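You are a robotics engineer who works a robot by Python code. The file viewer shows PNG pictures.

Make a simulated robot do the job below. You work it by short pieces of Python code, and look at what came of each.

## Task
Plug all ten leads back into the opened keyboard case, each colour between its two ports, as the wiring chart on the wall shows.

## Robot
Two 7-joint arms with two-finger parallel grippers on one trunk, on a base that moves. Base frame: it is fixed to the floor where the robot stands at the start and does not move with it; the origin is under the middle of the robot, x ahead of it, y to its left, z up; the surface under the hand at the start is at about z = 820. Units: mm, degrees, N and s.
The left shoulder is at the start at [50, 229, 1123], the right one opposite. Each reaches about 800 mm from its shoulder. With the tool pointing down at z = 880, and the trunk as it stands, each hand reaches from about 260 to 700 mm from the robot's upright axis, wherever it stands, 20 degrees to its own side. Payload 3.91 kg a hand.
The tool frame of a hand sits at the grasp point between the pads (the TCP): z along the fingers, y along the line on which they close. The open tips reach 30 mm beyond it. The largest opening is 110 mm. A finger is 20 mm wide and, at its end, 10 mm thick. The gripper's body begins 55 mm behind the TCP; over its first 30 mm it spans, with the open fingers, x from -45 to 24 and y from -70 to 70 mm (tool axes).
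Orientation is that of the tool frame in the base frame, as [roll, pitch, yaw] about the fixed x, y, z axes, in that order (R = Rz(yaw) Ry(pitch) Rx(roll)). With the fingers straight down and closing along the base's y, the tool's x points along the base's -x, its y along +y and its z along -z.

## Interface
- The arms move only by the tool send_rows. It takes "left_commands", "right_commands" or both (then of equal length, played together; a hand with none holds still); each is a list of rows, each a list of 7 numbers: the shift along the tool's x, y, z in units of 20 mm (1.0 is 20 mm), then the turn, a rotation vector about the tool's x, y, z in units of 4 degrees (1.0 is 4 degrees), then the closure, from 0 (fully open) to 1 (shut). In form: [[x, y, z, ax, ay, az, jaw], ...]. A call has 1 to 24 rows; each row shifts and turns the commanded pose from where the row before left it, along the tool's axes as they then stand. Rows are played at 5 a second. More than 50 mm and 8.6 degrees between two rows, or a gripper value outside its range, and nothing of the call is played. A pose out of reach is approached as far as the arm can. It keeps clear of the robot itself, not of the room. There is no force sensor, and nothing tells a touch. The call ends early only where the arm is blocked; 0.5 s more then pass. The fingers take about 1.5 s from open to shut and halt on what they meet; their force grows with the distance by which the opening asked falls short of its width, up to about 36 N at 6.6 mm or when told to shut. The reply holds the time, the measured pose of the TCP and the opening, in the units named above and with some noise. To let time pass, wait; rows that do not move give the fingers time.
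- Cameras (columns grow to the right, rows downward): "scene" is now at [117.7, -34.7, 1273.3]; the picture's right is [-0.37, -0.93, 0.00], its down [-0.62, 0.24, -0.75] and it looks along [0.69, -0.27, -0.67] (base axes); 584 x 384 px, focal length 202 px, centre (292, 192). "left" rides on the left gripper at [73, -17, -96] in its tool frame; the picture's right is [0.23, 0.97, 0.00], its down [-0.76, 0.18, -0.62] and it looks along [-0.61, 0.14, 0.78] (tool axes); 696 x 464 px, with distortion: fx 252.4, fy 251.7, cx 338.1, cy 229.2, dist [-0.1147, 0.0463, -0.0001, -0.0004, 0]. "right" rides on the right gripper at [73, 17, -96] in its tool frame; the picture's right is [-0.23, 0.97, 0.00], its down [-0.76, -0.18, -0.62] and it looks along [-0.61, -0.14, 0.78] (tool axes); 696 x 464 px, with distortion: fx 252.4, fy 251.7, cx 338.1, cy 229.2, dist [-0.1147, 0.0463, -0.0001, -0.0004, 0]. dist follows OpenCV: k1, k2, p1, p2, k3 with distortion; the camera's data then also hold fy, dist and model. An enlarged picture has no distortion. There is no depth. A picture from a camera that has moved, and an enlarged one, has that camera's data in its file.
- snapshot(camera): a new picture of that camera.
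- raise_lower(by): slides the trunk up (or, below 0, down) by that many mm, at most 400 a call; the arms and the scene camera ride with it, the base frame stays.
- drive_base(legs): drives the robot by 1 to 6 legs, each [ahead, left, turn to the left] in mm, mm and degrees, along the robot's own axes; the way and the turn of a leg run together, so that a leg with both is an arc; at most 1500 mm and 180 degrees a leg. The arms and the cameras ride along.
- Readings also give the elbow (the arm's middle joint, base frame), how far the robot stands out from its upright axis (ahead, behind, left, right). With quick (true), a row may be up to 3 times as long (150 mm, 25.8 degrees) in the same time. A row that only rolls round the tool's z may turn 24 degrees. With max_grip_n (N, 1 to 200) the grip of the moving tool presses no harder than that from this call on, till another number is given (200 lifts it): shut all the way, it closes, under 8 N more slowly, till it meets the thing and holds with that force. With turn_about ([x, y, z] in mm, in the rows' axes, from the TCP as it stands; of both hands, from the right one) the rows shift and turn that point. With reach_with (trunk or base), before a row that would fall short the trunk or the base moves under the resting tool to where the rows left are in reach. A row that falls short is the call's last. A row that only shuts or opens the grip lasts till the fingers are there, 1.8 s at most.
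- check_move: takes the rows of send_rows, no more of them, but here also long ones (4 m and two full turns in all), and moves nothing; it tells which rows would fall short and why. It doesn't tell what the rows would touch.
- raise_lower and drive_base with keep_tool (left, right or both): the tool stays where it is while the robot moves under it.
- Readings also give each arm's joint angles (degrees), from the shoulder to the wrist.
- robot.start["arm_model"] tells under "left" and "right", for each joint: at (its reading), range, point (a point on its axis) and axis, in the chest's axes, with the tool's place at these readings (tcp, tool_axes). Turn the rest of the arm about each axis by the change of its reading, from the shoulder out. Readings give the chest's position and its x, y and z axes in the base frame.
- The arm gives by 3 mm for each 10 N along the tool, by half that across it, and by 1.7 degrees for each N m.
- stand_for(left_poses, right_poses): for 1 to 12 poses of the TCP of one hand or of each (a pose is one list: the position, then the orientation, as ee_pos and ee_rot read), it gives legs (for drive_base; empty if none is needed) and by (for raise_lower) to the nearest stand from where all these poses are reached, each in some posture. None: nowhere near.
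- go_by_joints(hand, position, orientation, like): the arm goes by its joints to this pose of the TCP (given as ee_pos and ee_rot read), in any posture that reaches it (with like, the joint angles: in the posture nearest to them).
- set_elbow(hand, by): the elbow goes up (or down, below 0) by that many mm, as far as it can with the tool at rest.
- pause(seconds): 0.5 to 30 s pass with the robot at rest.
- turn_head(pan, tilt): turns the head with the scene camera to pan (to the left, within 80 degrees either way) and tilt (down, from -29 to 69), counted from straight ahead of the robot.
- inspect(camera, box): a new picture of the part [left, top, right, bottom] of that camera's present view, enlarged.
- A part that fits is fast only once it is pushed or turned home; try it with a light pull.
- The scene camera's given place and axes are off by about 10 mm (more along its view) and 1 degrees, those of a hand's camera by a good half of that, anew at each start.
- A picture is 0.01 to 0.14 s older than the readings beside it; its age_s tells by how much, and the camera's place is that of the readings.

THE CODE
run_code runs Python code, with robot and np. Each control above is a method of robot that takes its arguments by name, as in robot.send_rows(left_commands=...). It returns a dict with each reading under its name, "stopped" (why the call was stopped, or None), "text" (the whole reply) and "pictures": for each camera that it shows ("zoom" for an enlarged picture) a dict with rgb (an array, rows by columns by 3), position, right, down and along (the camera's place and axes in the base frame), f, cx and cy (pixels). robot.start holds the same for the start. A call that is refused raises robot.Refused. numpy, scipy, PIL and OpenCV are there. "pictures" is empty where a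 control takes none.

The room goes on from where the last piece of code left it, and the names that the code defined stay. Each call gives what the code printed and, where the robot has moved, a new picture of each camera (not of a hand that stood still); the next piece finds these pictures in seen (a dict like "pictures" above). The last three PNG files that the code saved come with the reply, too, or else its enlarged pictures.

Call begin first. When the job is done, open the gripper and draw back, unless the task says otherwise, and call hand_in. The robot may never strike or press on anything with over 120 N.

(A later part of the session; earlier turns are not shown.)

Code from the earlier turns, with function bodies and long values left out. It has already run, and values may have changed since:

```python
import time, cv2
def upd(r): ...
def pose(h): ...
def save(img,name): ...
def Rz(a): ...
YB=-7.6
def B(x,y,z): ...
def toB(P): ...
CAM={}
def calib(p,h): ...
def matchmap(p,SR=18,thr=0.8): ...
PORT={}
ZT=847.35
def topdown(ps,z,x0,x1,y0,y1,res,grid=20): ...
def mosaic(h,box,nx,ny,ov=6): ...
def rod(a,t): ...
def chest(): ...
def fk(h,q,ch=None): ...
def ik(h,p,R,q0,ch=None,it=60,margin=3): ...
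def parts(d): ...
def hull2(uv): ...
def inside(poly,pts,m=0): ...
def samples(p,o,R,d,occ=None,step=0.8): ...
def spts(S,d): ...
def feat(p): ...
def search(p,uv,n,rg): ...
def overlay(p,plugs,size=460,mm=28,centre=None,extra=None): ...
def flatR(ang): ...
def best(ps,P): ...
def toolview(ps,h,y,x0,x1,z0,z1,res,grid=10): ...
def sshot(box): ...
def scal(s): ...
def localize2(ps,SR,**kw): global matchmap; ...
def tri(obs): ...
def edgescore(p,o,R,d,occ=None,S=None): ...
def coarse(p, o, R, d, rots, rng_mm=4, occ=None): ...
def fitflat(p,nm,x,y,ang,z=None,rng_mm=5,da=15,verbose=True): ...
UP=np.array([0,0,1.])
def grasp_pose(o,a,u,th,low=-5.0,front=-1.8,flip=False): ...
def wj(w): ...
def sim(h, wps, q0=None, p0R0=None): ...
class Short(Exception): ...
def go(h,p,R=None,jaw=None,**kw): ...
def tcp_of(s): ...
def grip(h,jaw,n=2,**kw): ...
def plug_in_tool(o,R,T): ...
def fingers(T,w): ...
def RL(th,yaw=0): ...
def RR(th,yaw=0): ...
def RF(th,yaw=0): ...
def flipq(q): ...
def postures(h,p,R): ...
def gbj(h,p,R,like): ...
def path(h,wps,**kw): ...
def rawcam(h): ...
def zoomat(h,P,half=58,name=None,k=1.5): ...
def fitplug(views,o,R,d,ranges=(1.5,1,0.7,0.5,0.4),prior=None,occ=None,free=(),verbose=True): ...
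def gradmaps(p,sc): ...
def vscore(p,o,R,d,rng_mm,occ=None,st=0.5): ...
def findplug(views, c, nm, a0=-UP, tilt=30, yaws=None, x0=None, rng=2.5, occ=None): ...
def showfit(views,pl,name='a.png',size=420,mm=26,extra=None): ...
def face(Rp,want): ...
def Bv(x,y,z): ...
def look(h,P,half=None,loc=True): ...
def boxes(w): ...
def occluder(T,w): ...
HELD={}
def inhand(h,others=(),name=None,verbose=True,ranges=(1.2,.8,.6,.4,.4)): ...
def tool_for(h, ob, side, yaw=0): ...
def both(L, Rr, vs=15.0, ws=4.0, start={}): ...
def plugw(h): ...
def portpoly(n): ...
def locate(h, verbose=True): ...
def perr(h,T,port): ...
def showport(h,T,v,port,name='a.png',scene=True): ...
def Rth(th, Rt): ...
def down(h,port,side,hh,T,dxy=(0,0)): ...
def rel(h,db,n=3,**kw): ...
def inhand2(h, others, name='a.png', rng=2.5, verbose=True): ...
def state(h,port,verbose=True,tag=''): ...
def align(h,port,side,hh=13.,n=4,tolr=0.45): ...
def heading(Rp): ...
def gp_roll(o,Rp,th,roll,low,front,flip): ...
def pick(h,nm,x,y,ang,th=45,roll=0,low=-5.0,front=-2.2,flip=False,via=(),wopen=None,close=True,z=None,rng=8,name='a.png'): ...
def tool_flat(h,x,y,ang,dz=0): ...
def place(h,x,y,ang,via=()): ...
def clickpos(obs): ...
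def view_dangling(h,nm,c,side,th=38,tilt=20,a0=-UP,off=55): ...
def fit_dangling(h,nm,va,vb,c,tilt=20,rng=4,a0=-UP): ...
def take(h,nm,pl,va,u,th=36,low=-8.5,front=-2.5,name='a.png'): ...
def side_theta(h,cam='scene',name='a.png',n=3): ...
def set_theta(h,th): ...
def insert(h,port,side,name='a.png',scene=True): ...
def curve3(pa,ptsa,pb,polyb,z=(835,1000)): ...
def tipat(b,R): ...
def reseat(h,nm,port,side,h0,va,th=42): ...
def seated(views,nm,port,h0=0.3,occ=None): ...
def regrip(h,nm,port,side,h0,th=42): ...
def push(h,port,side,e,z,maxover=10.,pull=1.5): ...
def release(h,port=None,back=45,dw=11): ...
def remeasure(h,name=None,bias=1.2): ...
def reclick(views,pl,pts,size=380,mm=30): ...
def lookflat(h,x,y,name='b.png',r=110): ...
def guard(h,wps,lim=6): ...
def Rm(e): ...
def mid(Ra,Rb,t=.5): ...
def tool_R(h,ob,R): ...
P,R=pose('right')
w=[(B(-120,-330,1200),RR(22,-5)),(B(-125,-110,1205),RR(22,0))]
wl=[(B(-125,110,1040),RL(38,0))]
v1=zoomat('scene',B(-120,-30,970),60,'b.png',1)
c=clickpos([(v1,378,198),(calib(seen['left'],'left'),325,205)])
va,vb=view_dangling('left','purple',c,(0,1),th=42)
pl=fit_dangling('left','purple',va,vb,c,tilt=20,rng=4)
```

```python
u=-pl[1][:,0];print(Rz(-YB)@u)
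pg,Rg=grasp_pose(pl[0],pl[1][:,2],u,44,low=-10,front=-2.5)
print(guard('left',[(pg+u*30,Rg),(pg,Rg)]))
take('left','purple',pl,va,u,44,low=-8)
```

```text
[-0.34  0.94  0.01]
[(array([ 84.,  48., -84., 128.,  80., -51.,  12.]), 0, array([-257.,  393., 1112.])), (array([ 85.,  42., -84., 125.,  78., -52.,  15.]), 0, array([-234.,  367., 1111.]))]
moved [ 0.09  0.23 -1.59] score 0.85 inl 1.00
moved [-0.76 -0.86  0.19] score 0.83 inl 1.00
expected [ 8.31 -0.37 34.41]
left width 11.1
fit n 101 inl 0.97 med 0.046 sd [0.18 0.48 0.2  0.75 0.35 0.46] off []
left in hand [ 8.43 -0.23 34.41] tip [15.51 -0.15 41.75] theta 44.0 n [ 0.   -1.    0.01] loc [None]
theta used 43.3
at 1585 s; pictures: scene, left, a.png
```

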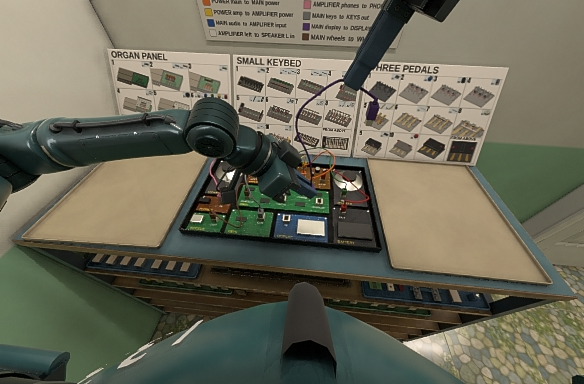

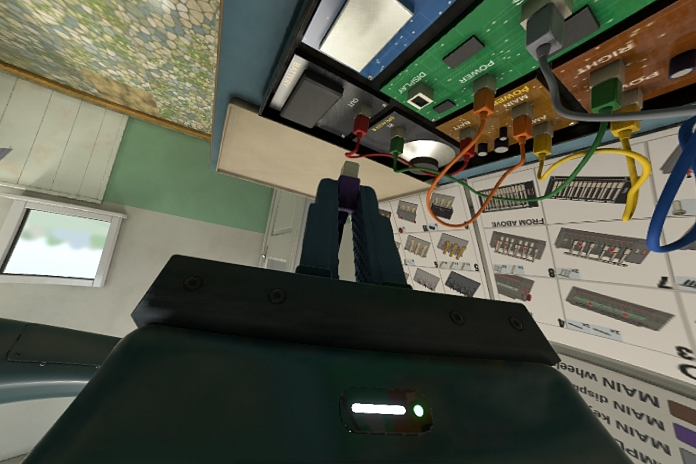

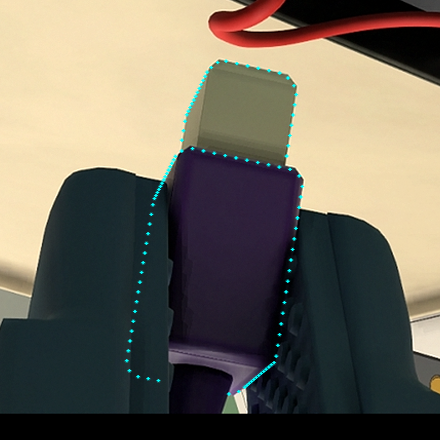

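```python
def tipR(pt,R):return B(*pt)-R[:,2]*28,R
print(plugw('left'),toB(pose('right')[0]+pose('right')[1][:,2]*28))
L=[tool_R('left',(-118,-5,1060),RL(43,15)),tool_R('left',(-112,0,1180),RL(43,10))]
Rr=[tipR((-125,-125,1130),RR(35,0)),tipR((-125,-60,1055),RR(62,0))]
print(guard('left',L));print(guard('right',Rr))
both(L,Rr,vs=10);upd(robot.pause(seconds=0.5))
v1=zoomat('scene',B(-120,-40,1080),120,'b.png',1)
```

```text
[-123.51  -66.47  963.04] [-125.68  -99.74 1180.66]
[(array([ 93.,  51., -73., 120., 105., -62.,  -4.]), 0, array([-268.,  403., 1146.])), (array([104.,  44., -66., 104., 119., -77., -11.]), 0, array([-251.,  377., 1196.]))]
[(array([ 97.,  45., -65., 108., 118., -84., -19.]), 0, array([-241., -489., 1167.])), (array([ 72.,  49., -63., 118., 114., -51., -31.]), 0, array([-262., -506., 1072.]))]
left [-114.03   16.06 1209.8 ] err [ 0.74 -0.99 -1.11] q [103  44 -64 105 118 -78 -10]
right [-124.9   -86.18 1068.6 ] err [ 0.1  -1.45  0.45] q [ 72  49 -63 118 113 -51 -30]
at 1592 s; pictures: scene, right, left, b.png
```

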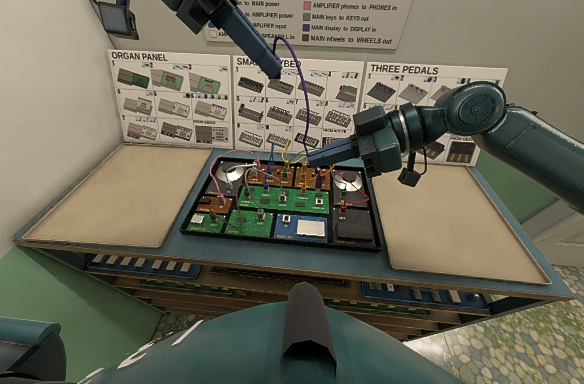

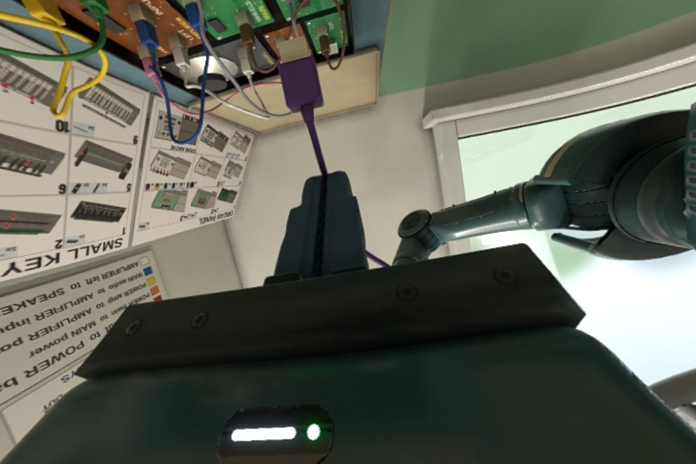

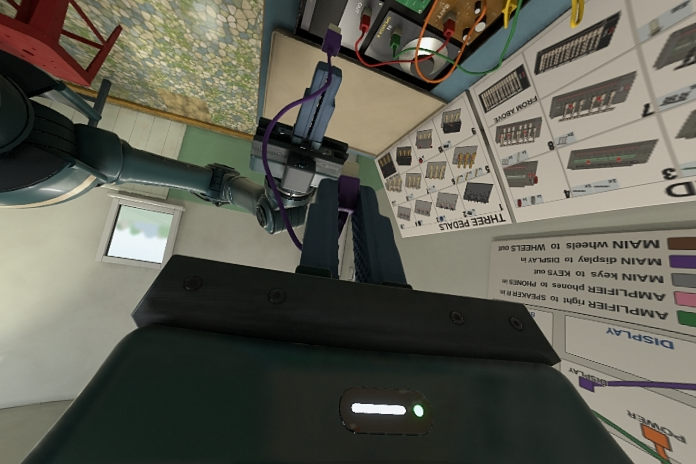

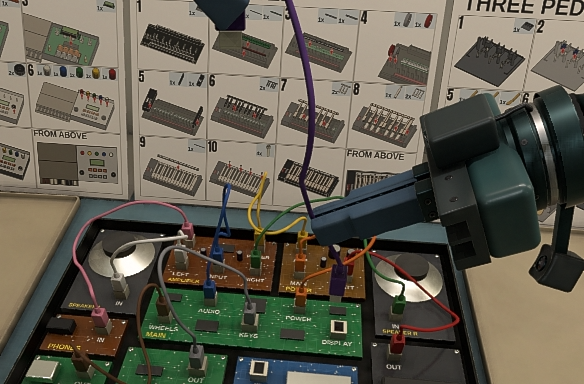

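```python
path('right',[tipR((-130,-40,1040),RR(65,0))],vs=6)
grip('right',wj(48));upd(robot.pause(seconds=1))
P,R=pose('right');path('right',[(P+Bv(0,-50,15),R),(B(-130,-140,1030),RR(38,0))],vs=10);upd(robot.pause(seconds=2))
v1=zoomat('scene',B(-125,-30,980),60,'b.png',1)
```

```text
right [-130.2   -61.56 1050.1 ] err [-0.2   3.82 -1.73] 0.5 w 2.1 q [ 70  47 -66 118 111 -44 -31]
right width 48.2
right [-128.55 -142.76 1031.8 ] err [ 1.45 -2.76  1.8 ] 0.4 w 48.2 q [ 80  52 -69 118 107 -70 -25]
at 1601 s; pictures: scene, right, b.png
```

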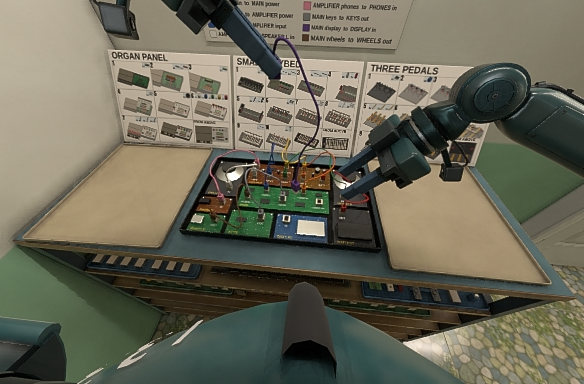

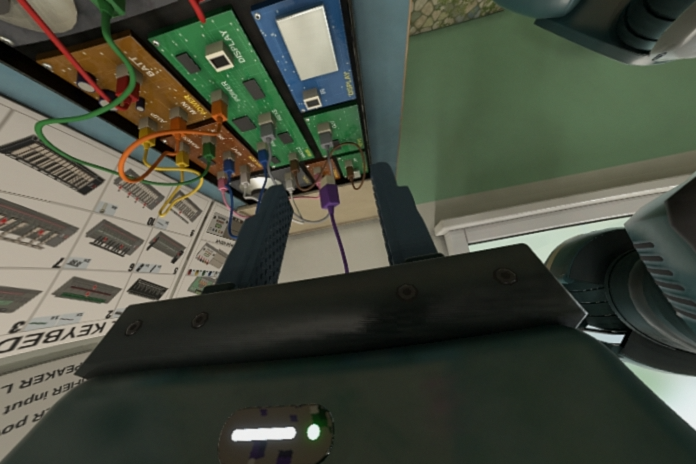

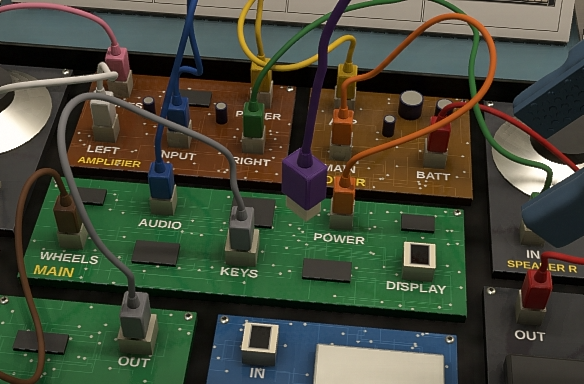

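```python
c=clickpos([(v1,303,180),(calib(seen['right'],'right'),329,196)])
va=look('right',c,60);vb=look('scene',c)
pl=fit_dangling('right','purple',va,vb,c,tilt=20,rng=4)
vs_=zoomat('scene',B(-130,-50,1090),100,'b.png',1)
vl=zoomat('left',B(-130,-50,1090),250,'s.png',1)
```

```text
plug at [-113.5   -34.12  976.21] [0.3 0.3]
fit n 219 inl 0.88 med 0.088 sd [0.09 0.19 0.1  0.55 0.38 0.67] off [ 0.   -0.01  0.  ]
purple o [-113.7   -34.31  967.18] axis [-0.01 -0.03 -1.  ] x [-0.61 -0.79  0.03] score 0.95
at 1601 s; pictures: a.png, b.png, s.png
```

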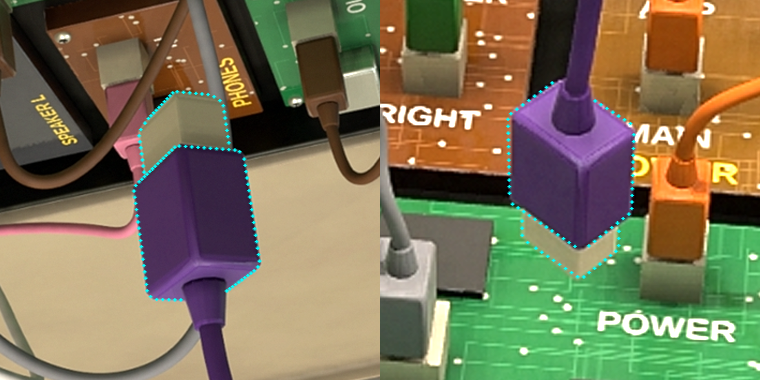

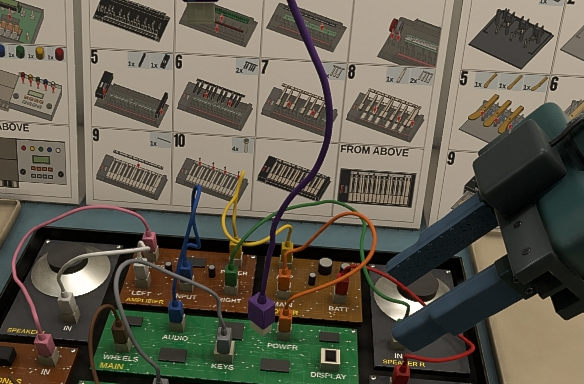

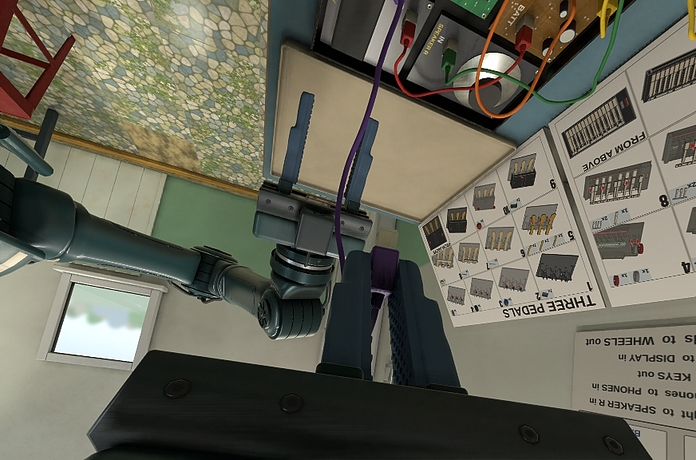

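```python
curve3(vs_,[(272,245),(278,215),(305,185),(322,158),(329,130),(328,95),(315,55)],vl,[(400,0),(385,50),(370,110),(350,165),(340,200),(338,240),(343,265)],z=(980,1220))
u=max([pl[1][:,1],-pl[1][:,1]],key=lambda v:v@Bv(1,-1,0));print(Rz(-YB)@u)
pg,Rg=grasp_pose(pl[0],pl[1][:,2],u,44,low=-8,front=-2.5)
print(sim('right',[(pg+u*50,Rg),(pg+u*30,Rg),(pg,Rg)]))
print('camera',toB(pg+Rg@CAM['right'][0]),toB(pg+u*30+Rg@CAM['right'][0]),'corner',toB(pg+Rg@[-45,0,-55]),toB(pg+Rg@[-45,0,-85]))
```

```text
(272, 245) [[-119.0, -40.0, 1042.0]]
(278, 215) [[-120.0, -42.0, 1066.0]]
(305, 185) [[-122.0, -56.0, 1090.0]]
(322, 158) [[-124.0, -64.0, 1108.0]]
(329, 130) [[-126.0, -65.0, 1126.0]]
(328, 95) [[-124.0, -63.0, 1143.0]]
(315, 55) [[-123.0, -55.0, 1161.0]]
[ 0.79 -0.61  0.01]
[(array([  81.,   17.,  -72.,   65.,  120., -103.,  -86.]), 0, array([-173., -353., 1089.])), (array([  80.,   17.,  -72.,   70.,  120., -100.,  -83.]), 0, array([-174., -355., 1085.])), (array([ 79.,  17., -72.,  76., 120., -97., -78.]), 0, array([-175., -355., 1081.]))]
camera [ -18.58 -132.06 1020.41] [   5.09 -150.47 1020.62] corner [ -92.83  -46.78 1068.12] [ -76.1   -58.98 1089.84]
at 1601 s; pictures: none, as the robot has not moved
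```

```python
path('right',[(pg+u*55+UP*10,Rg,wj(40))],vs=12,ws=5);upd(robot.pause(seconds=0.5))
va=look('right',pl[0],70)
take('right','purple',pl,va,u,43,low=-8)
p=PORT['purple1'];side=(-1,0)
L=[tool_R('left',(-105,-10,1080),RL(43,30)),tool_R('left',(-90,-60,980),RL(43,70)),tool_for('left',(-60,p['y'],ZT+60),side),tool_for('left',(p['x'],p['y'],ZT+24),side)]
Rr=[tool_R('right',(-110,-130,1000),RR(43,25)),tool_R('right',(-80,-200,1000),RR(43,10)),tool_R('right',(-65,-208,985),RR(43,5)),tool_R('right',(-55,-208,965),RR(43,5))]
for s_ in sim('left',L+[tool_for('left',(p['x'],p['y'],ZT-9),side)]):print('L',s_)
for s_ in sim('right',Rr):print('R',s_)
print([toB(x[0]+x[1]@CAM['right'][0]) for x in Rr]);print([toB(x[0]+x[1]@CAM['left'][0]) for x in L])
```

```text
right [ -55.33  -78.31 1007.2 ] err [-0.42  0.61 -0.48] 0.5 w 40.2 q [  81   16  -70   63  119 -105  -87]
moved [ 0.07 -0.04  0.51] score 0.92 inl 1.00
moved [-0.28 -0.19 -0.  ] score 0.92 inl 1.00
expected [ 7.21 -0.08 33.55]
right width 15.9
fit n 108 inl 0.97 med 0.061 sd [0.26 0.35 0.19 0.63 0.56 0.58] off []
right in hand [ 7.75 -0.09 33.37] tip [14.69 -0.1  40.84] theta 42.9 n [-0.01  1.    0.01] loc [None]
theta used 42.3
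L (array([100.,  49., -75., 123.,  95., -63.,  18.]), 0, array([-262.,  395., 1169.]))
L (array([ 98.,  25., -92., 127.,  53., -81.,  86.]), 0, array([-190.,  289., 1165.]))
L (array([ 90.,   8., -99., 109.,  44., -92., 105.]), 0, array([-167.,  197., 1122.]))
L (array([  86.,    7., -103.,  105.,   40.,  -87.,  104.]), 0, array([-168.,  196., 1103.]))
L (array([  83.,    7., -106.,  103.,   37.,  -85.,  106.]), 0, array([-169.,  192., 1086.]))
R (array([ 78.,  43., -66.,  99., 121., -84., -58.]), 0, array([-237., -482., 1086.]))
R (array([ 77.,  55., -65., 100., 120., -81., -55.]), 0, array([-281., -526., 1091.]))
R (array([ 75.,  56., -65.,  99., 118., -77., -54.]), 0, array([-287., -530., 1087.]))
R (array([ 73.,  55., -66.,  96., 117., -76., -57.]), 0, array([-283., -526., 1079.]))
[array([ -72.22, -259.26, 1053.44]), array([ -76.96, -334.64, 1053.44]), array([ -73.7 , -342.39, 1038.44]), array([ -63.7 , -342.39, 1018.44])]
[array([-195.33,  103.08, 1132.88]), array([-231.88,  -31.44, 1032.88]), array([-203.37, -119.68,  959.36]), array([-184.62, -119.68,  923.36])]
at 1610 s; pictures: scene, right, a.png
```

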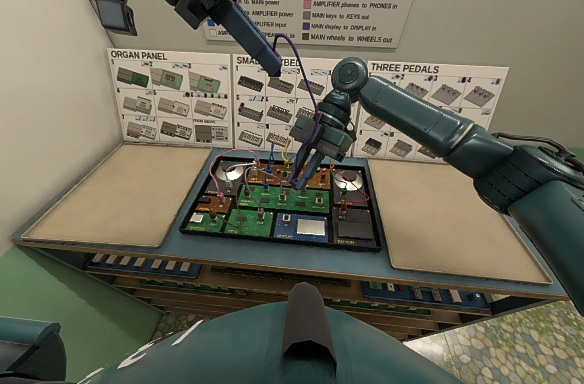

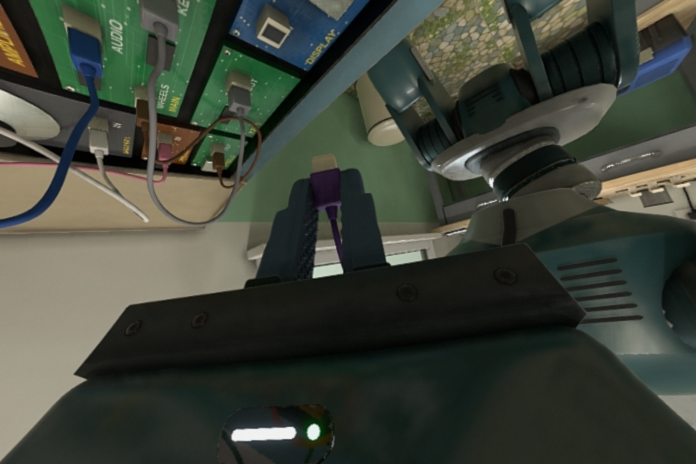

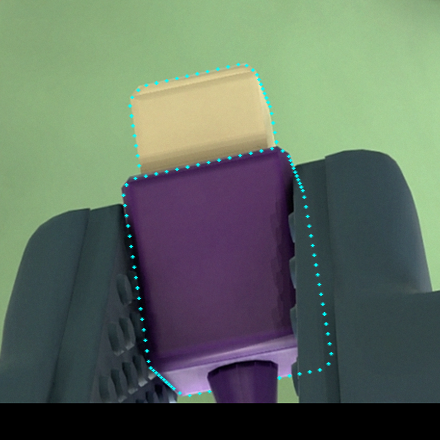

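```python
both(L[:2],Rr[:2],vs=12,ws=4);upd(robot.pause(seconds=0.5))
a=zoomat('scene',B(-80,-130,1000),110)['rgb']
both(L[2:],Rr[2:],vs=10,ws=4);upd(robot.pause(seconds=1))
b=zoomat('right',B(-60,-100,910),160)['rgb'];save(np.hstack([a,cv2.resize(b,(576,384))]),'b.png')
ot,Rt=inhand2('left',['right']);print(HELD['left']['o']);state('left','purple1',tag='hover');None
```

```text
left [-105.43  -56.64 1010.9 ] err [ 0.71 -2.77 -0.01] q [ 95  25 -90 126  52 -83  85]
right [ -76.69 -217.65 1029.  ] err [ 0.44 -0.84 -0.69] q [ 75  55 -64  99 120 -81 -55]
left [-57.38 -96.23 902.7 ] err [1.33 1.31 0.54] q [  83    8 -100  105   38  -88  102]
right [ -54.21 -224.34  995.2 ] err [-0.6   0.66  0.51] q [ 72  54 -65  96 116 -76 -57]
fit n 101 inl 0.93 med 0.040 sd [0.51 0.05 0.2  0.28 0.79 0.46] off []
left in hand [ 8.7  -0.3  34.23] tip [15.86 -0.24 41.49] theta 44.6 n [ 0. -1.  0.] loc [0.15]
depth shift 0.5 per view [0.5] [0.92] loc [0.15, 0.15]
fit n 162 inl 0.97 med 0.061 sd [0.17 0.05 0.09 0.28 0.37 0.45] off [-0.01 -0.01 -0.01]
left 2-view in hand [ 8.62 -0.28 34.34] theta 43.8
[ 8.45 -0.23 34.39]
  hover tip (0.44 1.37) h 24.15 tilt (0.1 -0.0)
at 1620 s; pictures: scene, right, left, b.png, a.png
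```

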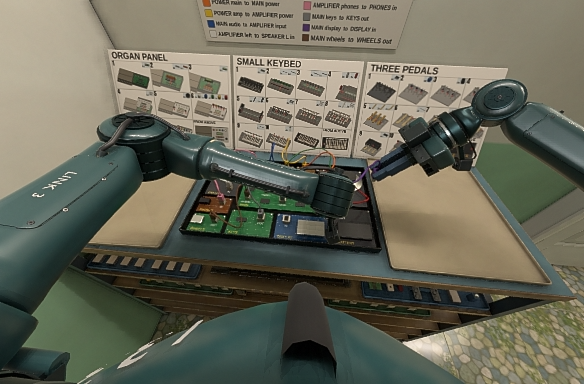

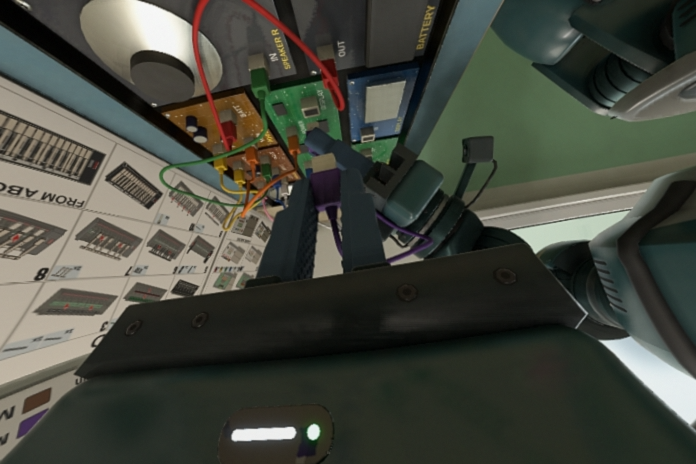

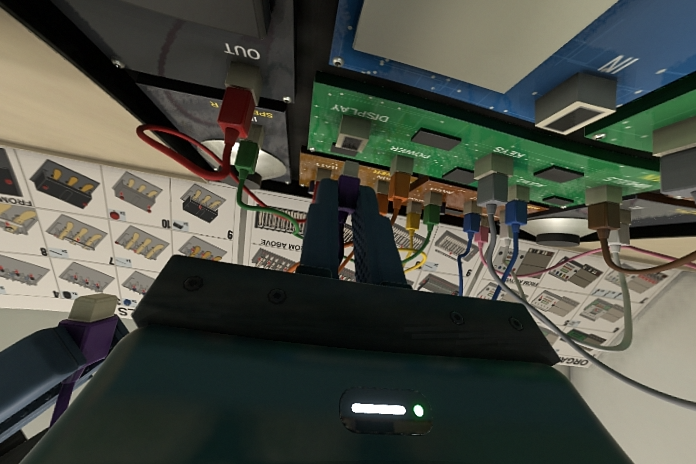

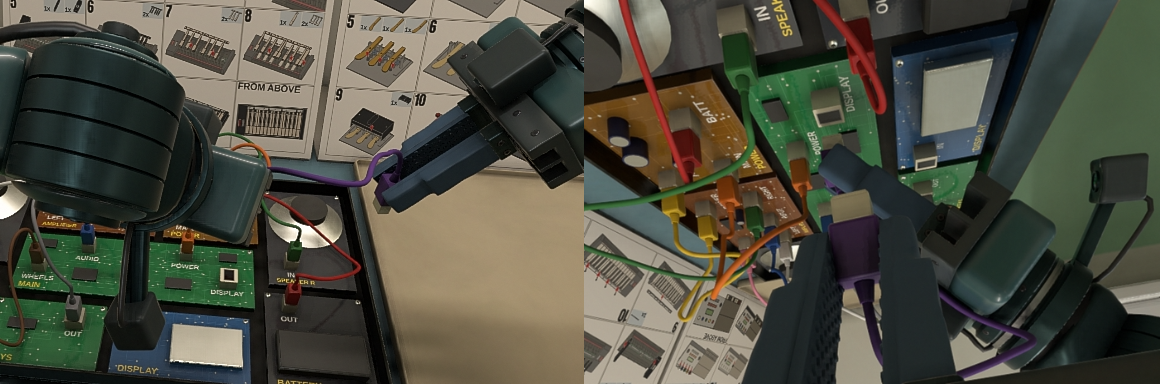

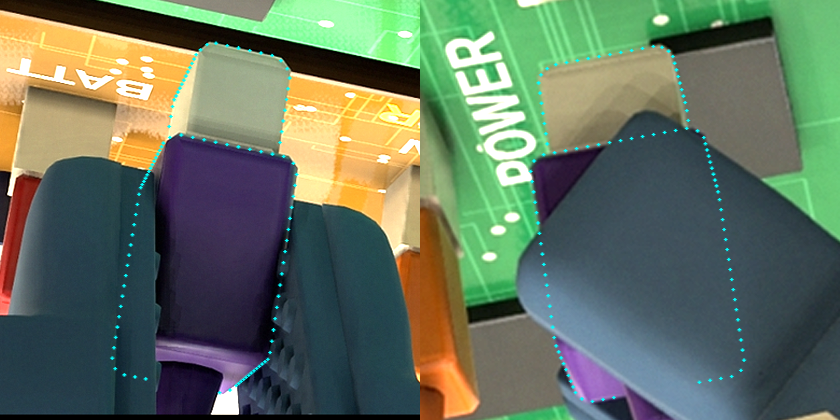

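```python
HELD['left'].update(o=ot,R=Rth(43.7,Rt))
insert('left','purple1',(-1,0),scene=False)
```

```text
align tip (0.21 1.32) h 24.06 tilt (-0.3 -0.0)
  align tip (-0.74 0.23) h 13.03 tilt (-0.3 -0.1)
  align tip (0.10 1.31) h 12.89 tilt (-0.3 -0.1)
  align tip (0.17 0.28) h 12.85 tilt (-0.3 -0.1)
  enter tip (0.40 0.01) h 8.02 tilt (-0.0 -0.1)
  push cmd 3.0 tip (0.16 -0.01) h 5.80 tilt (-0.0 0.4)
  push cmd 0.0 tip (0.21 -0.01) h 4.92 tilt (0.1 0.2)
  push cmd -3.0 tip (0.26 -0.01) h 2.41 tilt (-0.0 0.2)
  push cmd -6.0 tip (0.26 0.00) h -0.01 tilt (0.0 0.2)
  push cmd -7.5 tip (0.31 -0.01) h -0.09 tilt (-0.0 0.3)
  push cmd -9.0 tip (0.33 -0.02) h -0.10 tilt (0.1 0.3)
  pull tip (0.23 0.02) h -0.06 tilt (-0.7 0.2)
at 1638 s; pictures: scene, left, a.png
```

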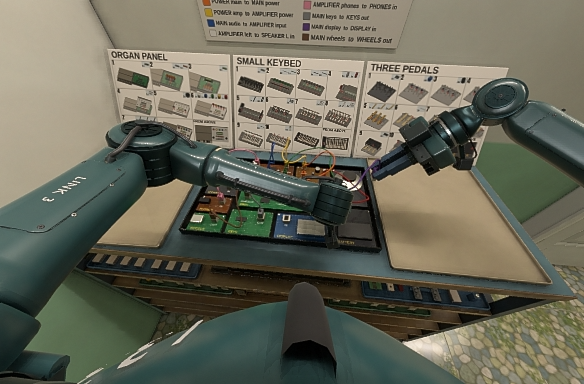

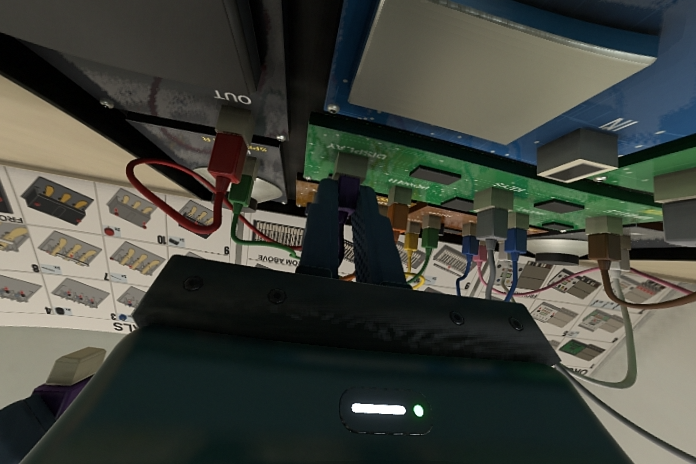

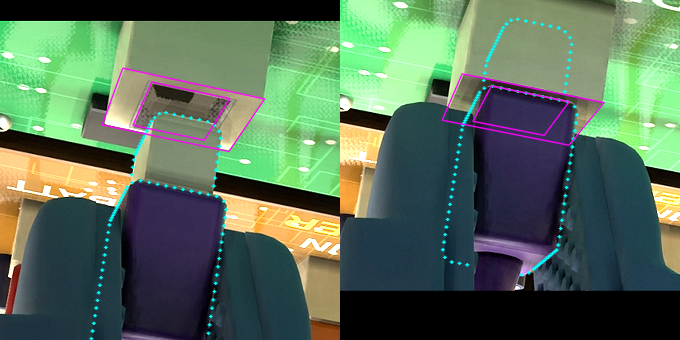

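```python
release('left','purple1')
P,R=pose('left')
w=[(B(-140,-70,950),R),(B(-140,-30,1030),R),(B(-130,100,1060),RL(38,45)),(B(-115,160,1040),RL(38,0))]
print(guard('left',w));path('left',w,vs=14,ws=6)
v=zoomat('scene',B(-60,-100,920),85,'b.png',1)
```

```text
left width 23.3
jump on release [ 0.96  0.08 -1.05]
purple1 shoulder [ 0.03 -0.    0.17] tilt [-0.58  0.42] inl 0.96
[(array([  87.,   10.,  -97.,  124.,   43., -103.,  110.]), 0, array([-170.,  212., 1112.])), (array([  94.,   18.,  -85.,  130.,   55., -106.,  105.]), 0, array([-179.,  255., 1156.])), (array([ 92.,  66., -75., 134.,  87., -67.,  26.]), 0, array([-335.,  450., 1145.])), (array([ 85.,  69., -73., 110., 121., -76., -49.]), 0, array([-348.,  456., 1127.]))]
left [-115.74  160.5  1039.9 ] err [-0.74  0.5  -0.1 ] 0.5 w 23.3 q [ 86  69 -74 110 122 -76 -50]
at 1648 s; pictures: scene, left, s.png, b.png
```

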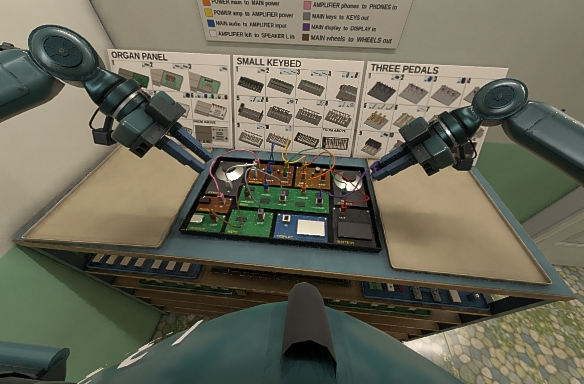

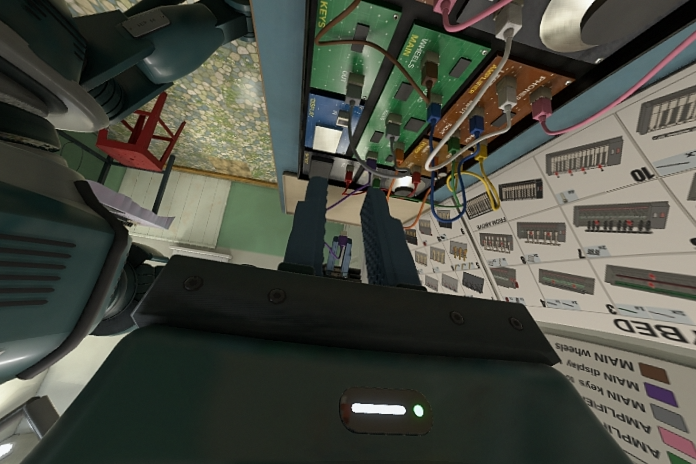

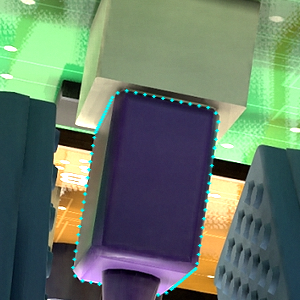

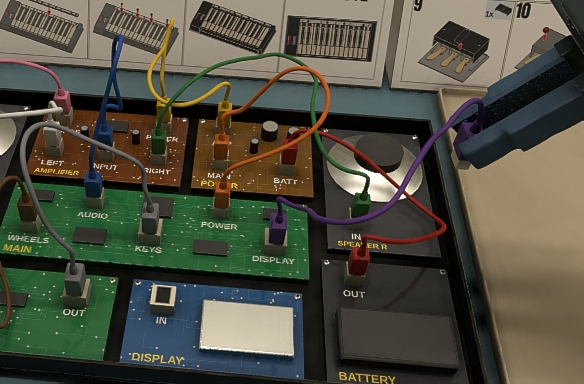

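```python
p=PORT['purple2'];side=(0,-1)
w=[tool_for('right',(-90,-150,985),side),tool_for('right',(-130,-60,975),side),tool_for('right',(-135,-5,945),side),tool_for('right',(p['x']-5,p['y'],ZT+55),side),tool_for('right',(p['x'],p['y'],ZT+24),side)]
for s_ in guard('right',w+[tool_for('right',(p['x'],p['y'],ZT-9),side)]):print('R',s_)
path('right',w[:2],vs=10,ws=4);upd(robot.pause(seconds=0.5))
a=zoomat('scene',B(-80,-70,930),85)['rgb']
path('right',w[2:3],vs=8,ws=4);upd(robot.pause(seconds=0.5))
b=zoomat('scene',B(-80,-70,930),85)['rgb'];save(np.hstack([a,b]),'b.png')
v=zoomat('left',B(-90,-50,920),110,'a.png',1)
```

```text
R (array([ 77.,  54., -68., 110., 111., -68., -38.]), 0, array([-276., -522., 1091.]))
R (array([ 78.,  43., -74., 117.,  99., -61., -19.]), 0, array([-235., -480., 1088.]))
R (array([ 77.,  34., -78., 114.,  91., -57., -12.]), 0, array([-208., -438., 1075.]))
R (array([ 73.,  34., -80., 109.,  90., -54., -20.]), 0, array([-215., -441., 1054.]))
R (array([ 70.,  34., -82., 107.,  88., -52., -23.]), 0, array([-218., -438., 1040.]))
R (array([ 67.,  33., -84., 104.,  86., -49., -26.]), 0, array([-222., -436., 1025.]))
right [-131.46  -77.87 1002.7 ] err [-1.39 -1.19 -2.2 ] 0.3 w 15.8 q [ 78  43 -74 118  99 -61 -19]
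right [-134.66  -22.1   975.3 ] err [ 0.4  -0.42  0.4 ] 0.4 w 15.8 q [ 77  34 -77 115  90 -58 -12]
at 1655 s; pictures: scene, right, b.png, a.png
```

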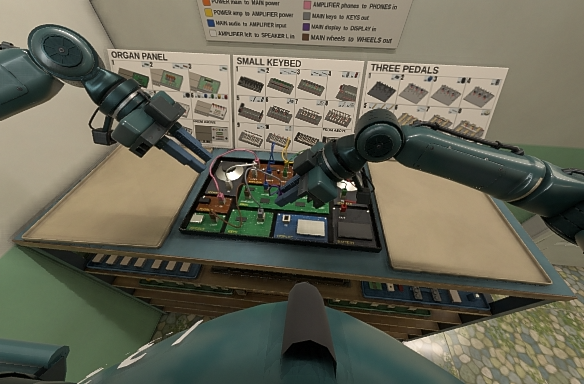

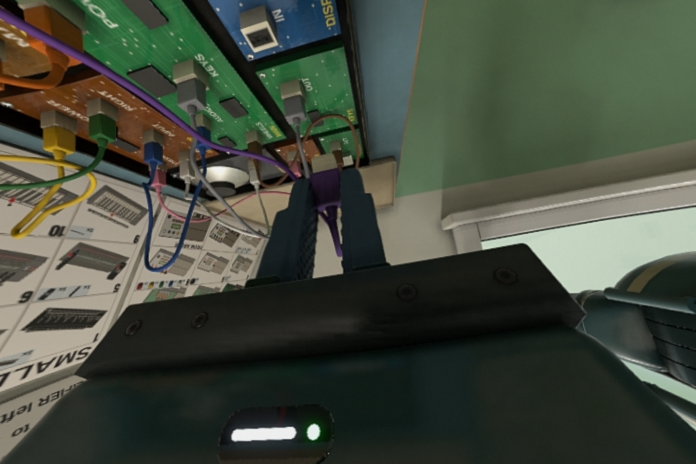

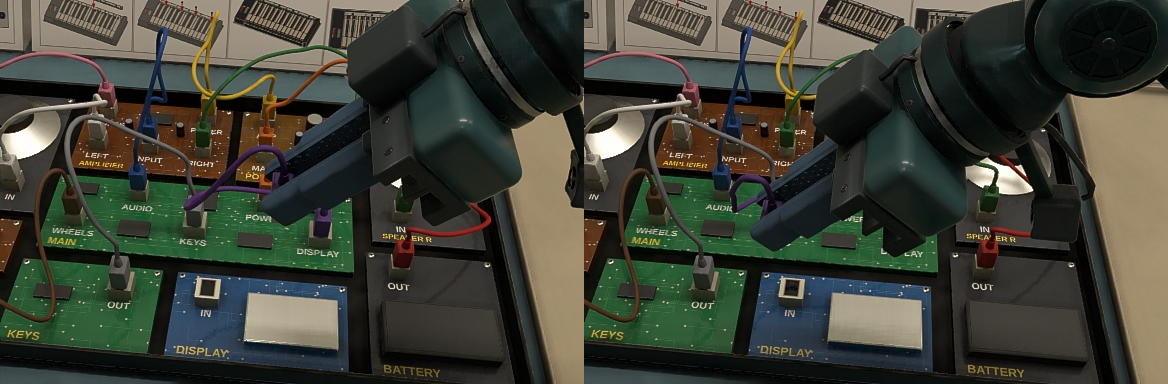

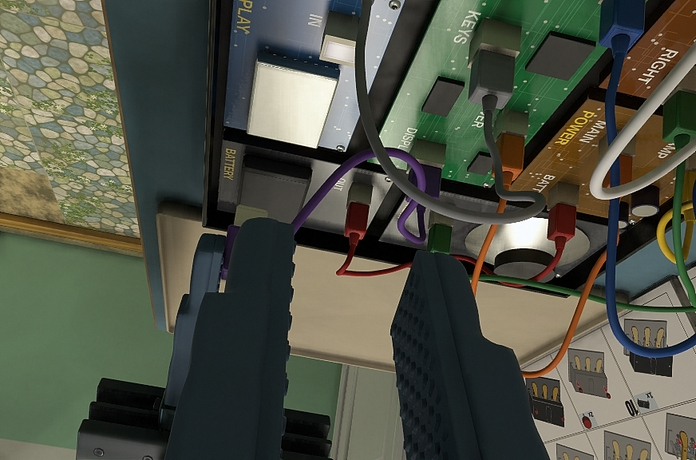

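```python
path('right',[tool_for('right',(-130,-14,ZT+55),side),tool_for('right',(p['x']-8,p['y'],ZT+35),side),w[4]],vs=6,ws=4);upd(robot.pause(seconds=1))
b=zoomat('scene',B(-90,-20,890),55,'b.png',1)
v=zoomat('left',B(-90,-20,880),80,'s.png',1)
ot,Rt=inhand2('right',['left']);print(HELD['right']['o']);state('right','purple2',tag='hover');None
```

```text
right [-107.16  -30.14  902.5 ] err [-0.04  0.7   1.25] 0.4 w 15.8 q [ 69  33 -80 106  88 -53 -23]
fit n 109 inl 0.93 med 0.063 sd [0.13 0.39 0.18 0.73 0.33 0.59] off []
right in hand [ 7.99 -0.12 32.9 ] tip [14.94 -0.16 40.36] theta 43.0 n [0.   1.   0.01] loc [0.15]
depth shift 0.25 per view [0.25] [0.88] loc [0.15, 0.15]
fit n 192 inl 0.96 med 0.109 sd [0.08 0.19 0.09 0.76 0.33 0.56] off [ 0.09 -0.01  0.  ]
right 2-view in hand [ 7.69 -0.23 33.46] theta 42.4
[ 7.77 -0.09 33.35]
  hover tip (0.25 0.08) h 25.56 tilt (-0.1 -0.2)
at 1661 s; pictures: scene, right, b.png, s.png, a.png
```

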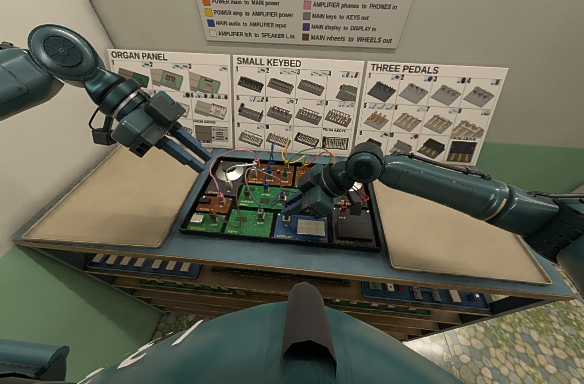

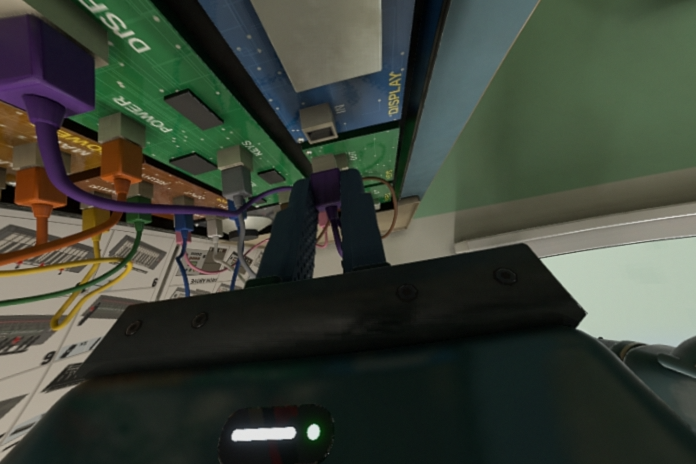

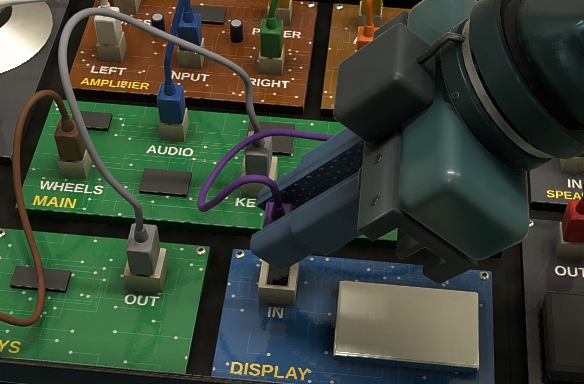

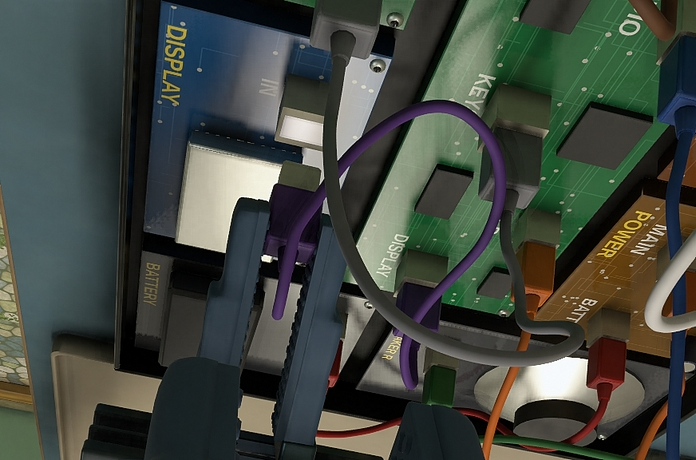

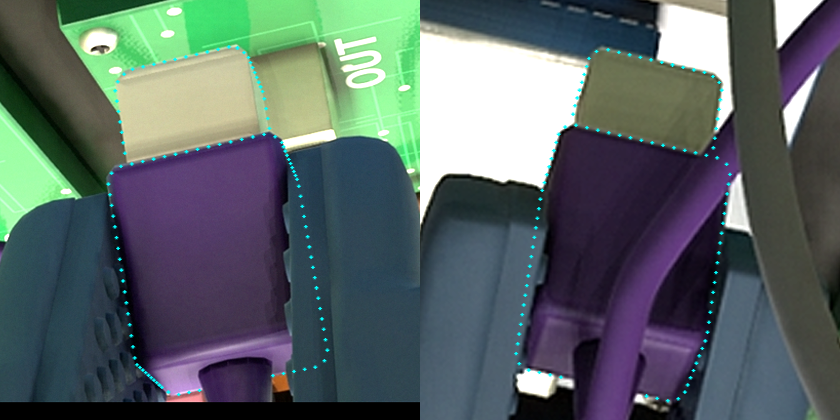

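```python
HELD['right'].update(o=ot,R=Rth(42.3,Rt))
insert('right','purple2',(0,-1),scene=False)
```

```text
align tip (0.38 0.22) h 25.53 tilt (-0.1 -0.2)
  align tip (-0.93 0.27) h 12.78 tilt (-0.1 -0.2)
  align tip (0.03 0.44) h 12.85 tilt (-0.1 -0.2)
  enter tip (0.26 -0.06) h 8.07 tilt (-0.0 -0.0)
  push cmd 3.0 tip (-0.09 -0.03) h 6.08 tilt (0.1 -0.0)
  push cmd 0.0 tip (-0.05 -0.04) h 4.84 tilt (-0.0 -0.1)
  push cmd -3.0 tip (0.08 -0.01) h 2.02 tilt (-0.2 -0.2)
  push cmd -6.0 tip (0.09 0.02) h 0.06 tilt (-0.1 -0.2)
  push cmd -7.5 tip (0.10 0.04) h 0.03 tilt (-0.1 -0.1)
  pull tip (0.06 -0.06) h 0.07 tilt (-0.3 -0.7)
at 1676 s; pictures: scene, right, a.png
```

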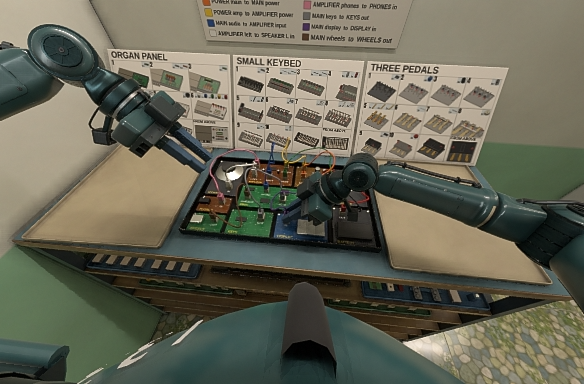

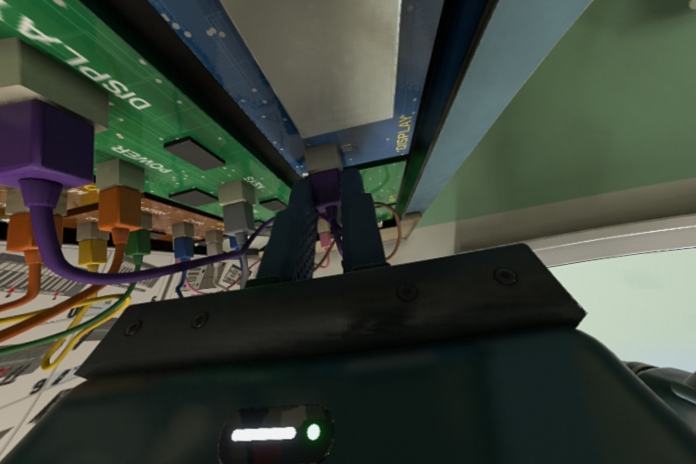

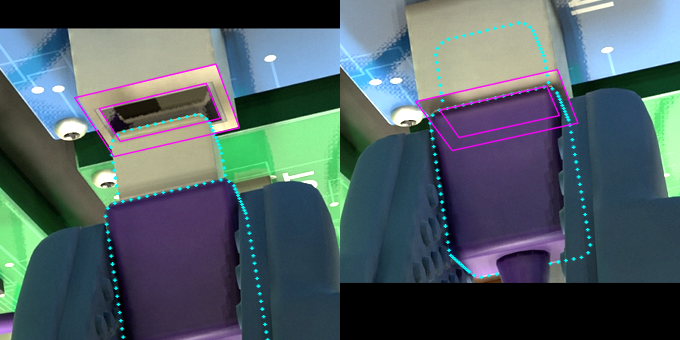

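```python
release('right','purple2')
P,R=pose('right')
w=[(B(-125,-110,990),R),(B(-130,-220,1060),RR(38,0))]
print(guard('right',w));path('right',w,vs=12)
P,R=pose('left');go('left',B(-120,240,1060),R,vs=15)
upd(robot.pause(seconds=1))
v=sshot([175,135,395,280]);save(cv2.resize(v['rgb'],None,fx=2,fy=2,interpolation=cv2.INTER_CUBIC),'a.png')
upd(robot.turn_head(pan=5,tilt=10))
save(robot.snapshot(camera='scene')['pictures']['scene']['rgb'],'b.png')
```

```text
right width 27.4
jump on release [-0.61 -0.72 -0.13]
purple2 shoulder [ 0.06 -0.01  0.28] tilt [-0.37  0.04] inl 1.00
[(array([ 76.,  48., -73., 117., 102., -62., -26.]), 0, array([-255., -503., 1079.])), (array([ 83.,  63., -65., 116., 118., -77., -35.]), 0, array([-315., -554., 1114.]))]
right [-130.19 -219.65 1061.9 ] err [-0.19  0.35  1.9 ] 0.3 w 27.4 q [ 81  63 -63 116 117 -77 -36]
left [-120.07  239.02 1059.1 ] err [-0.07 -0.98 -0.9 ] 0.1 w 23.3 q [ 87  76 -72 104 126 -86 -60]
at 1687 s; pictures: scene, right, left, s.png, a.png, b.png
```

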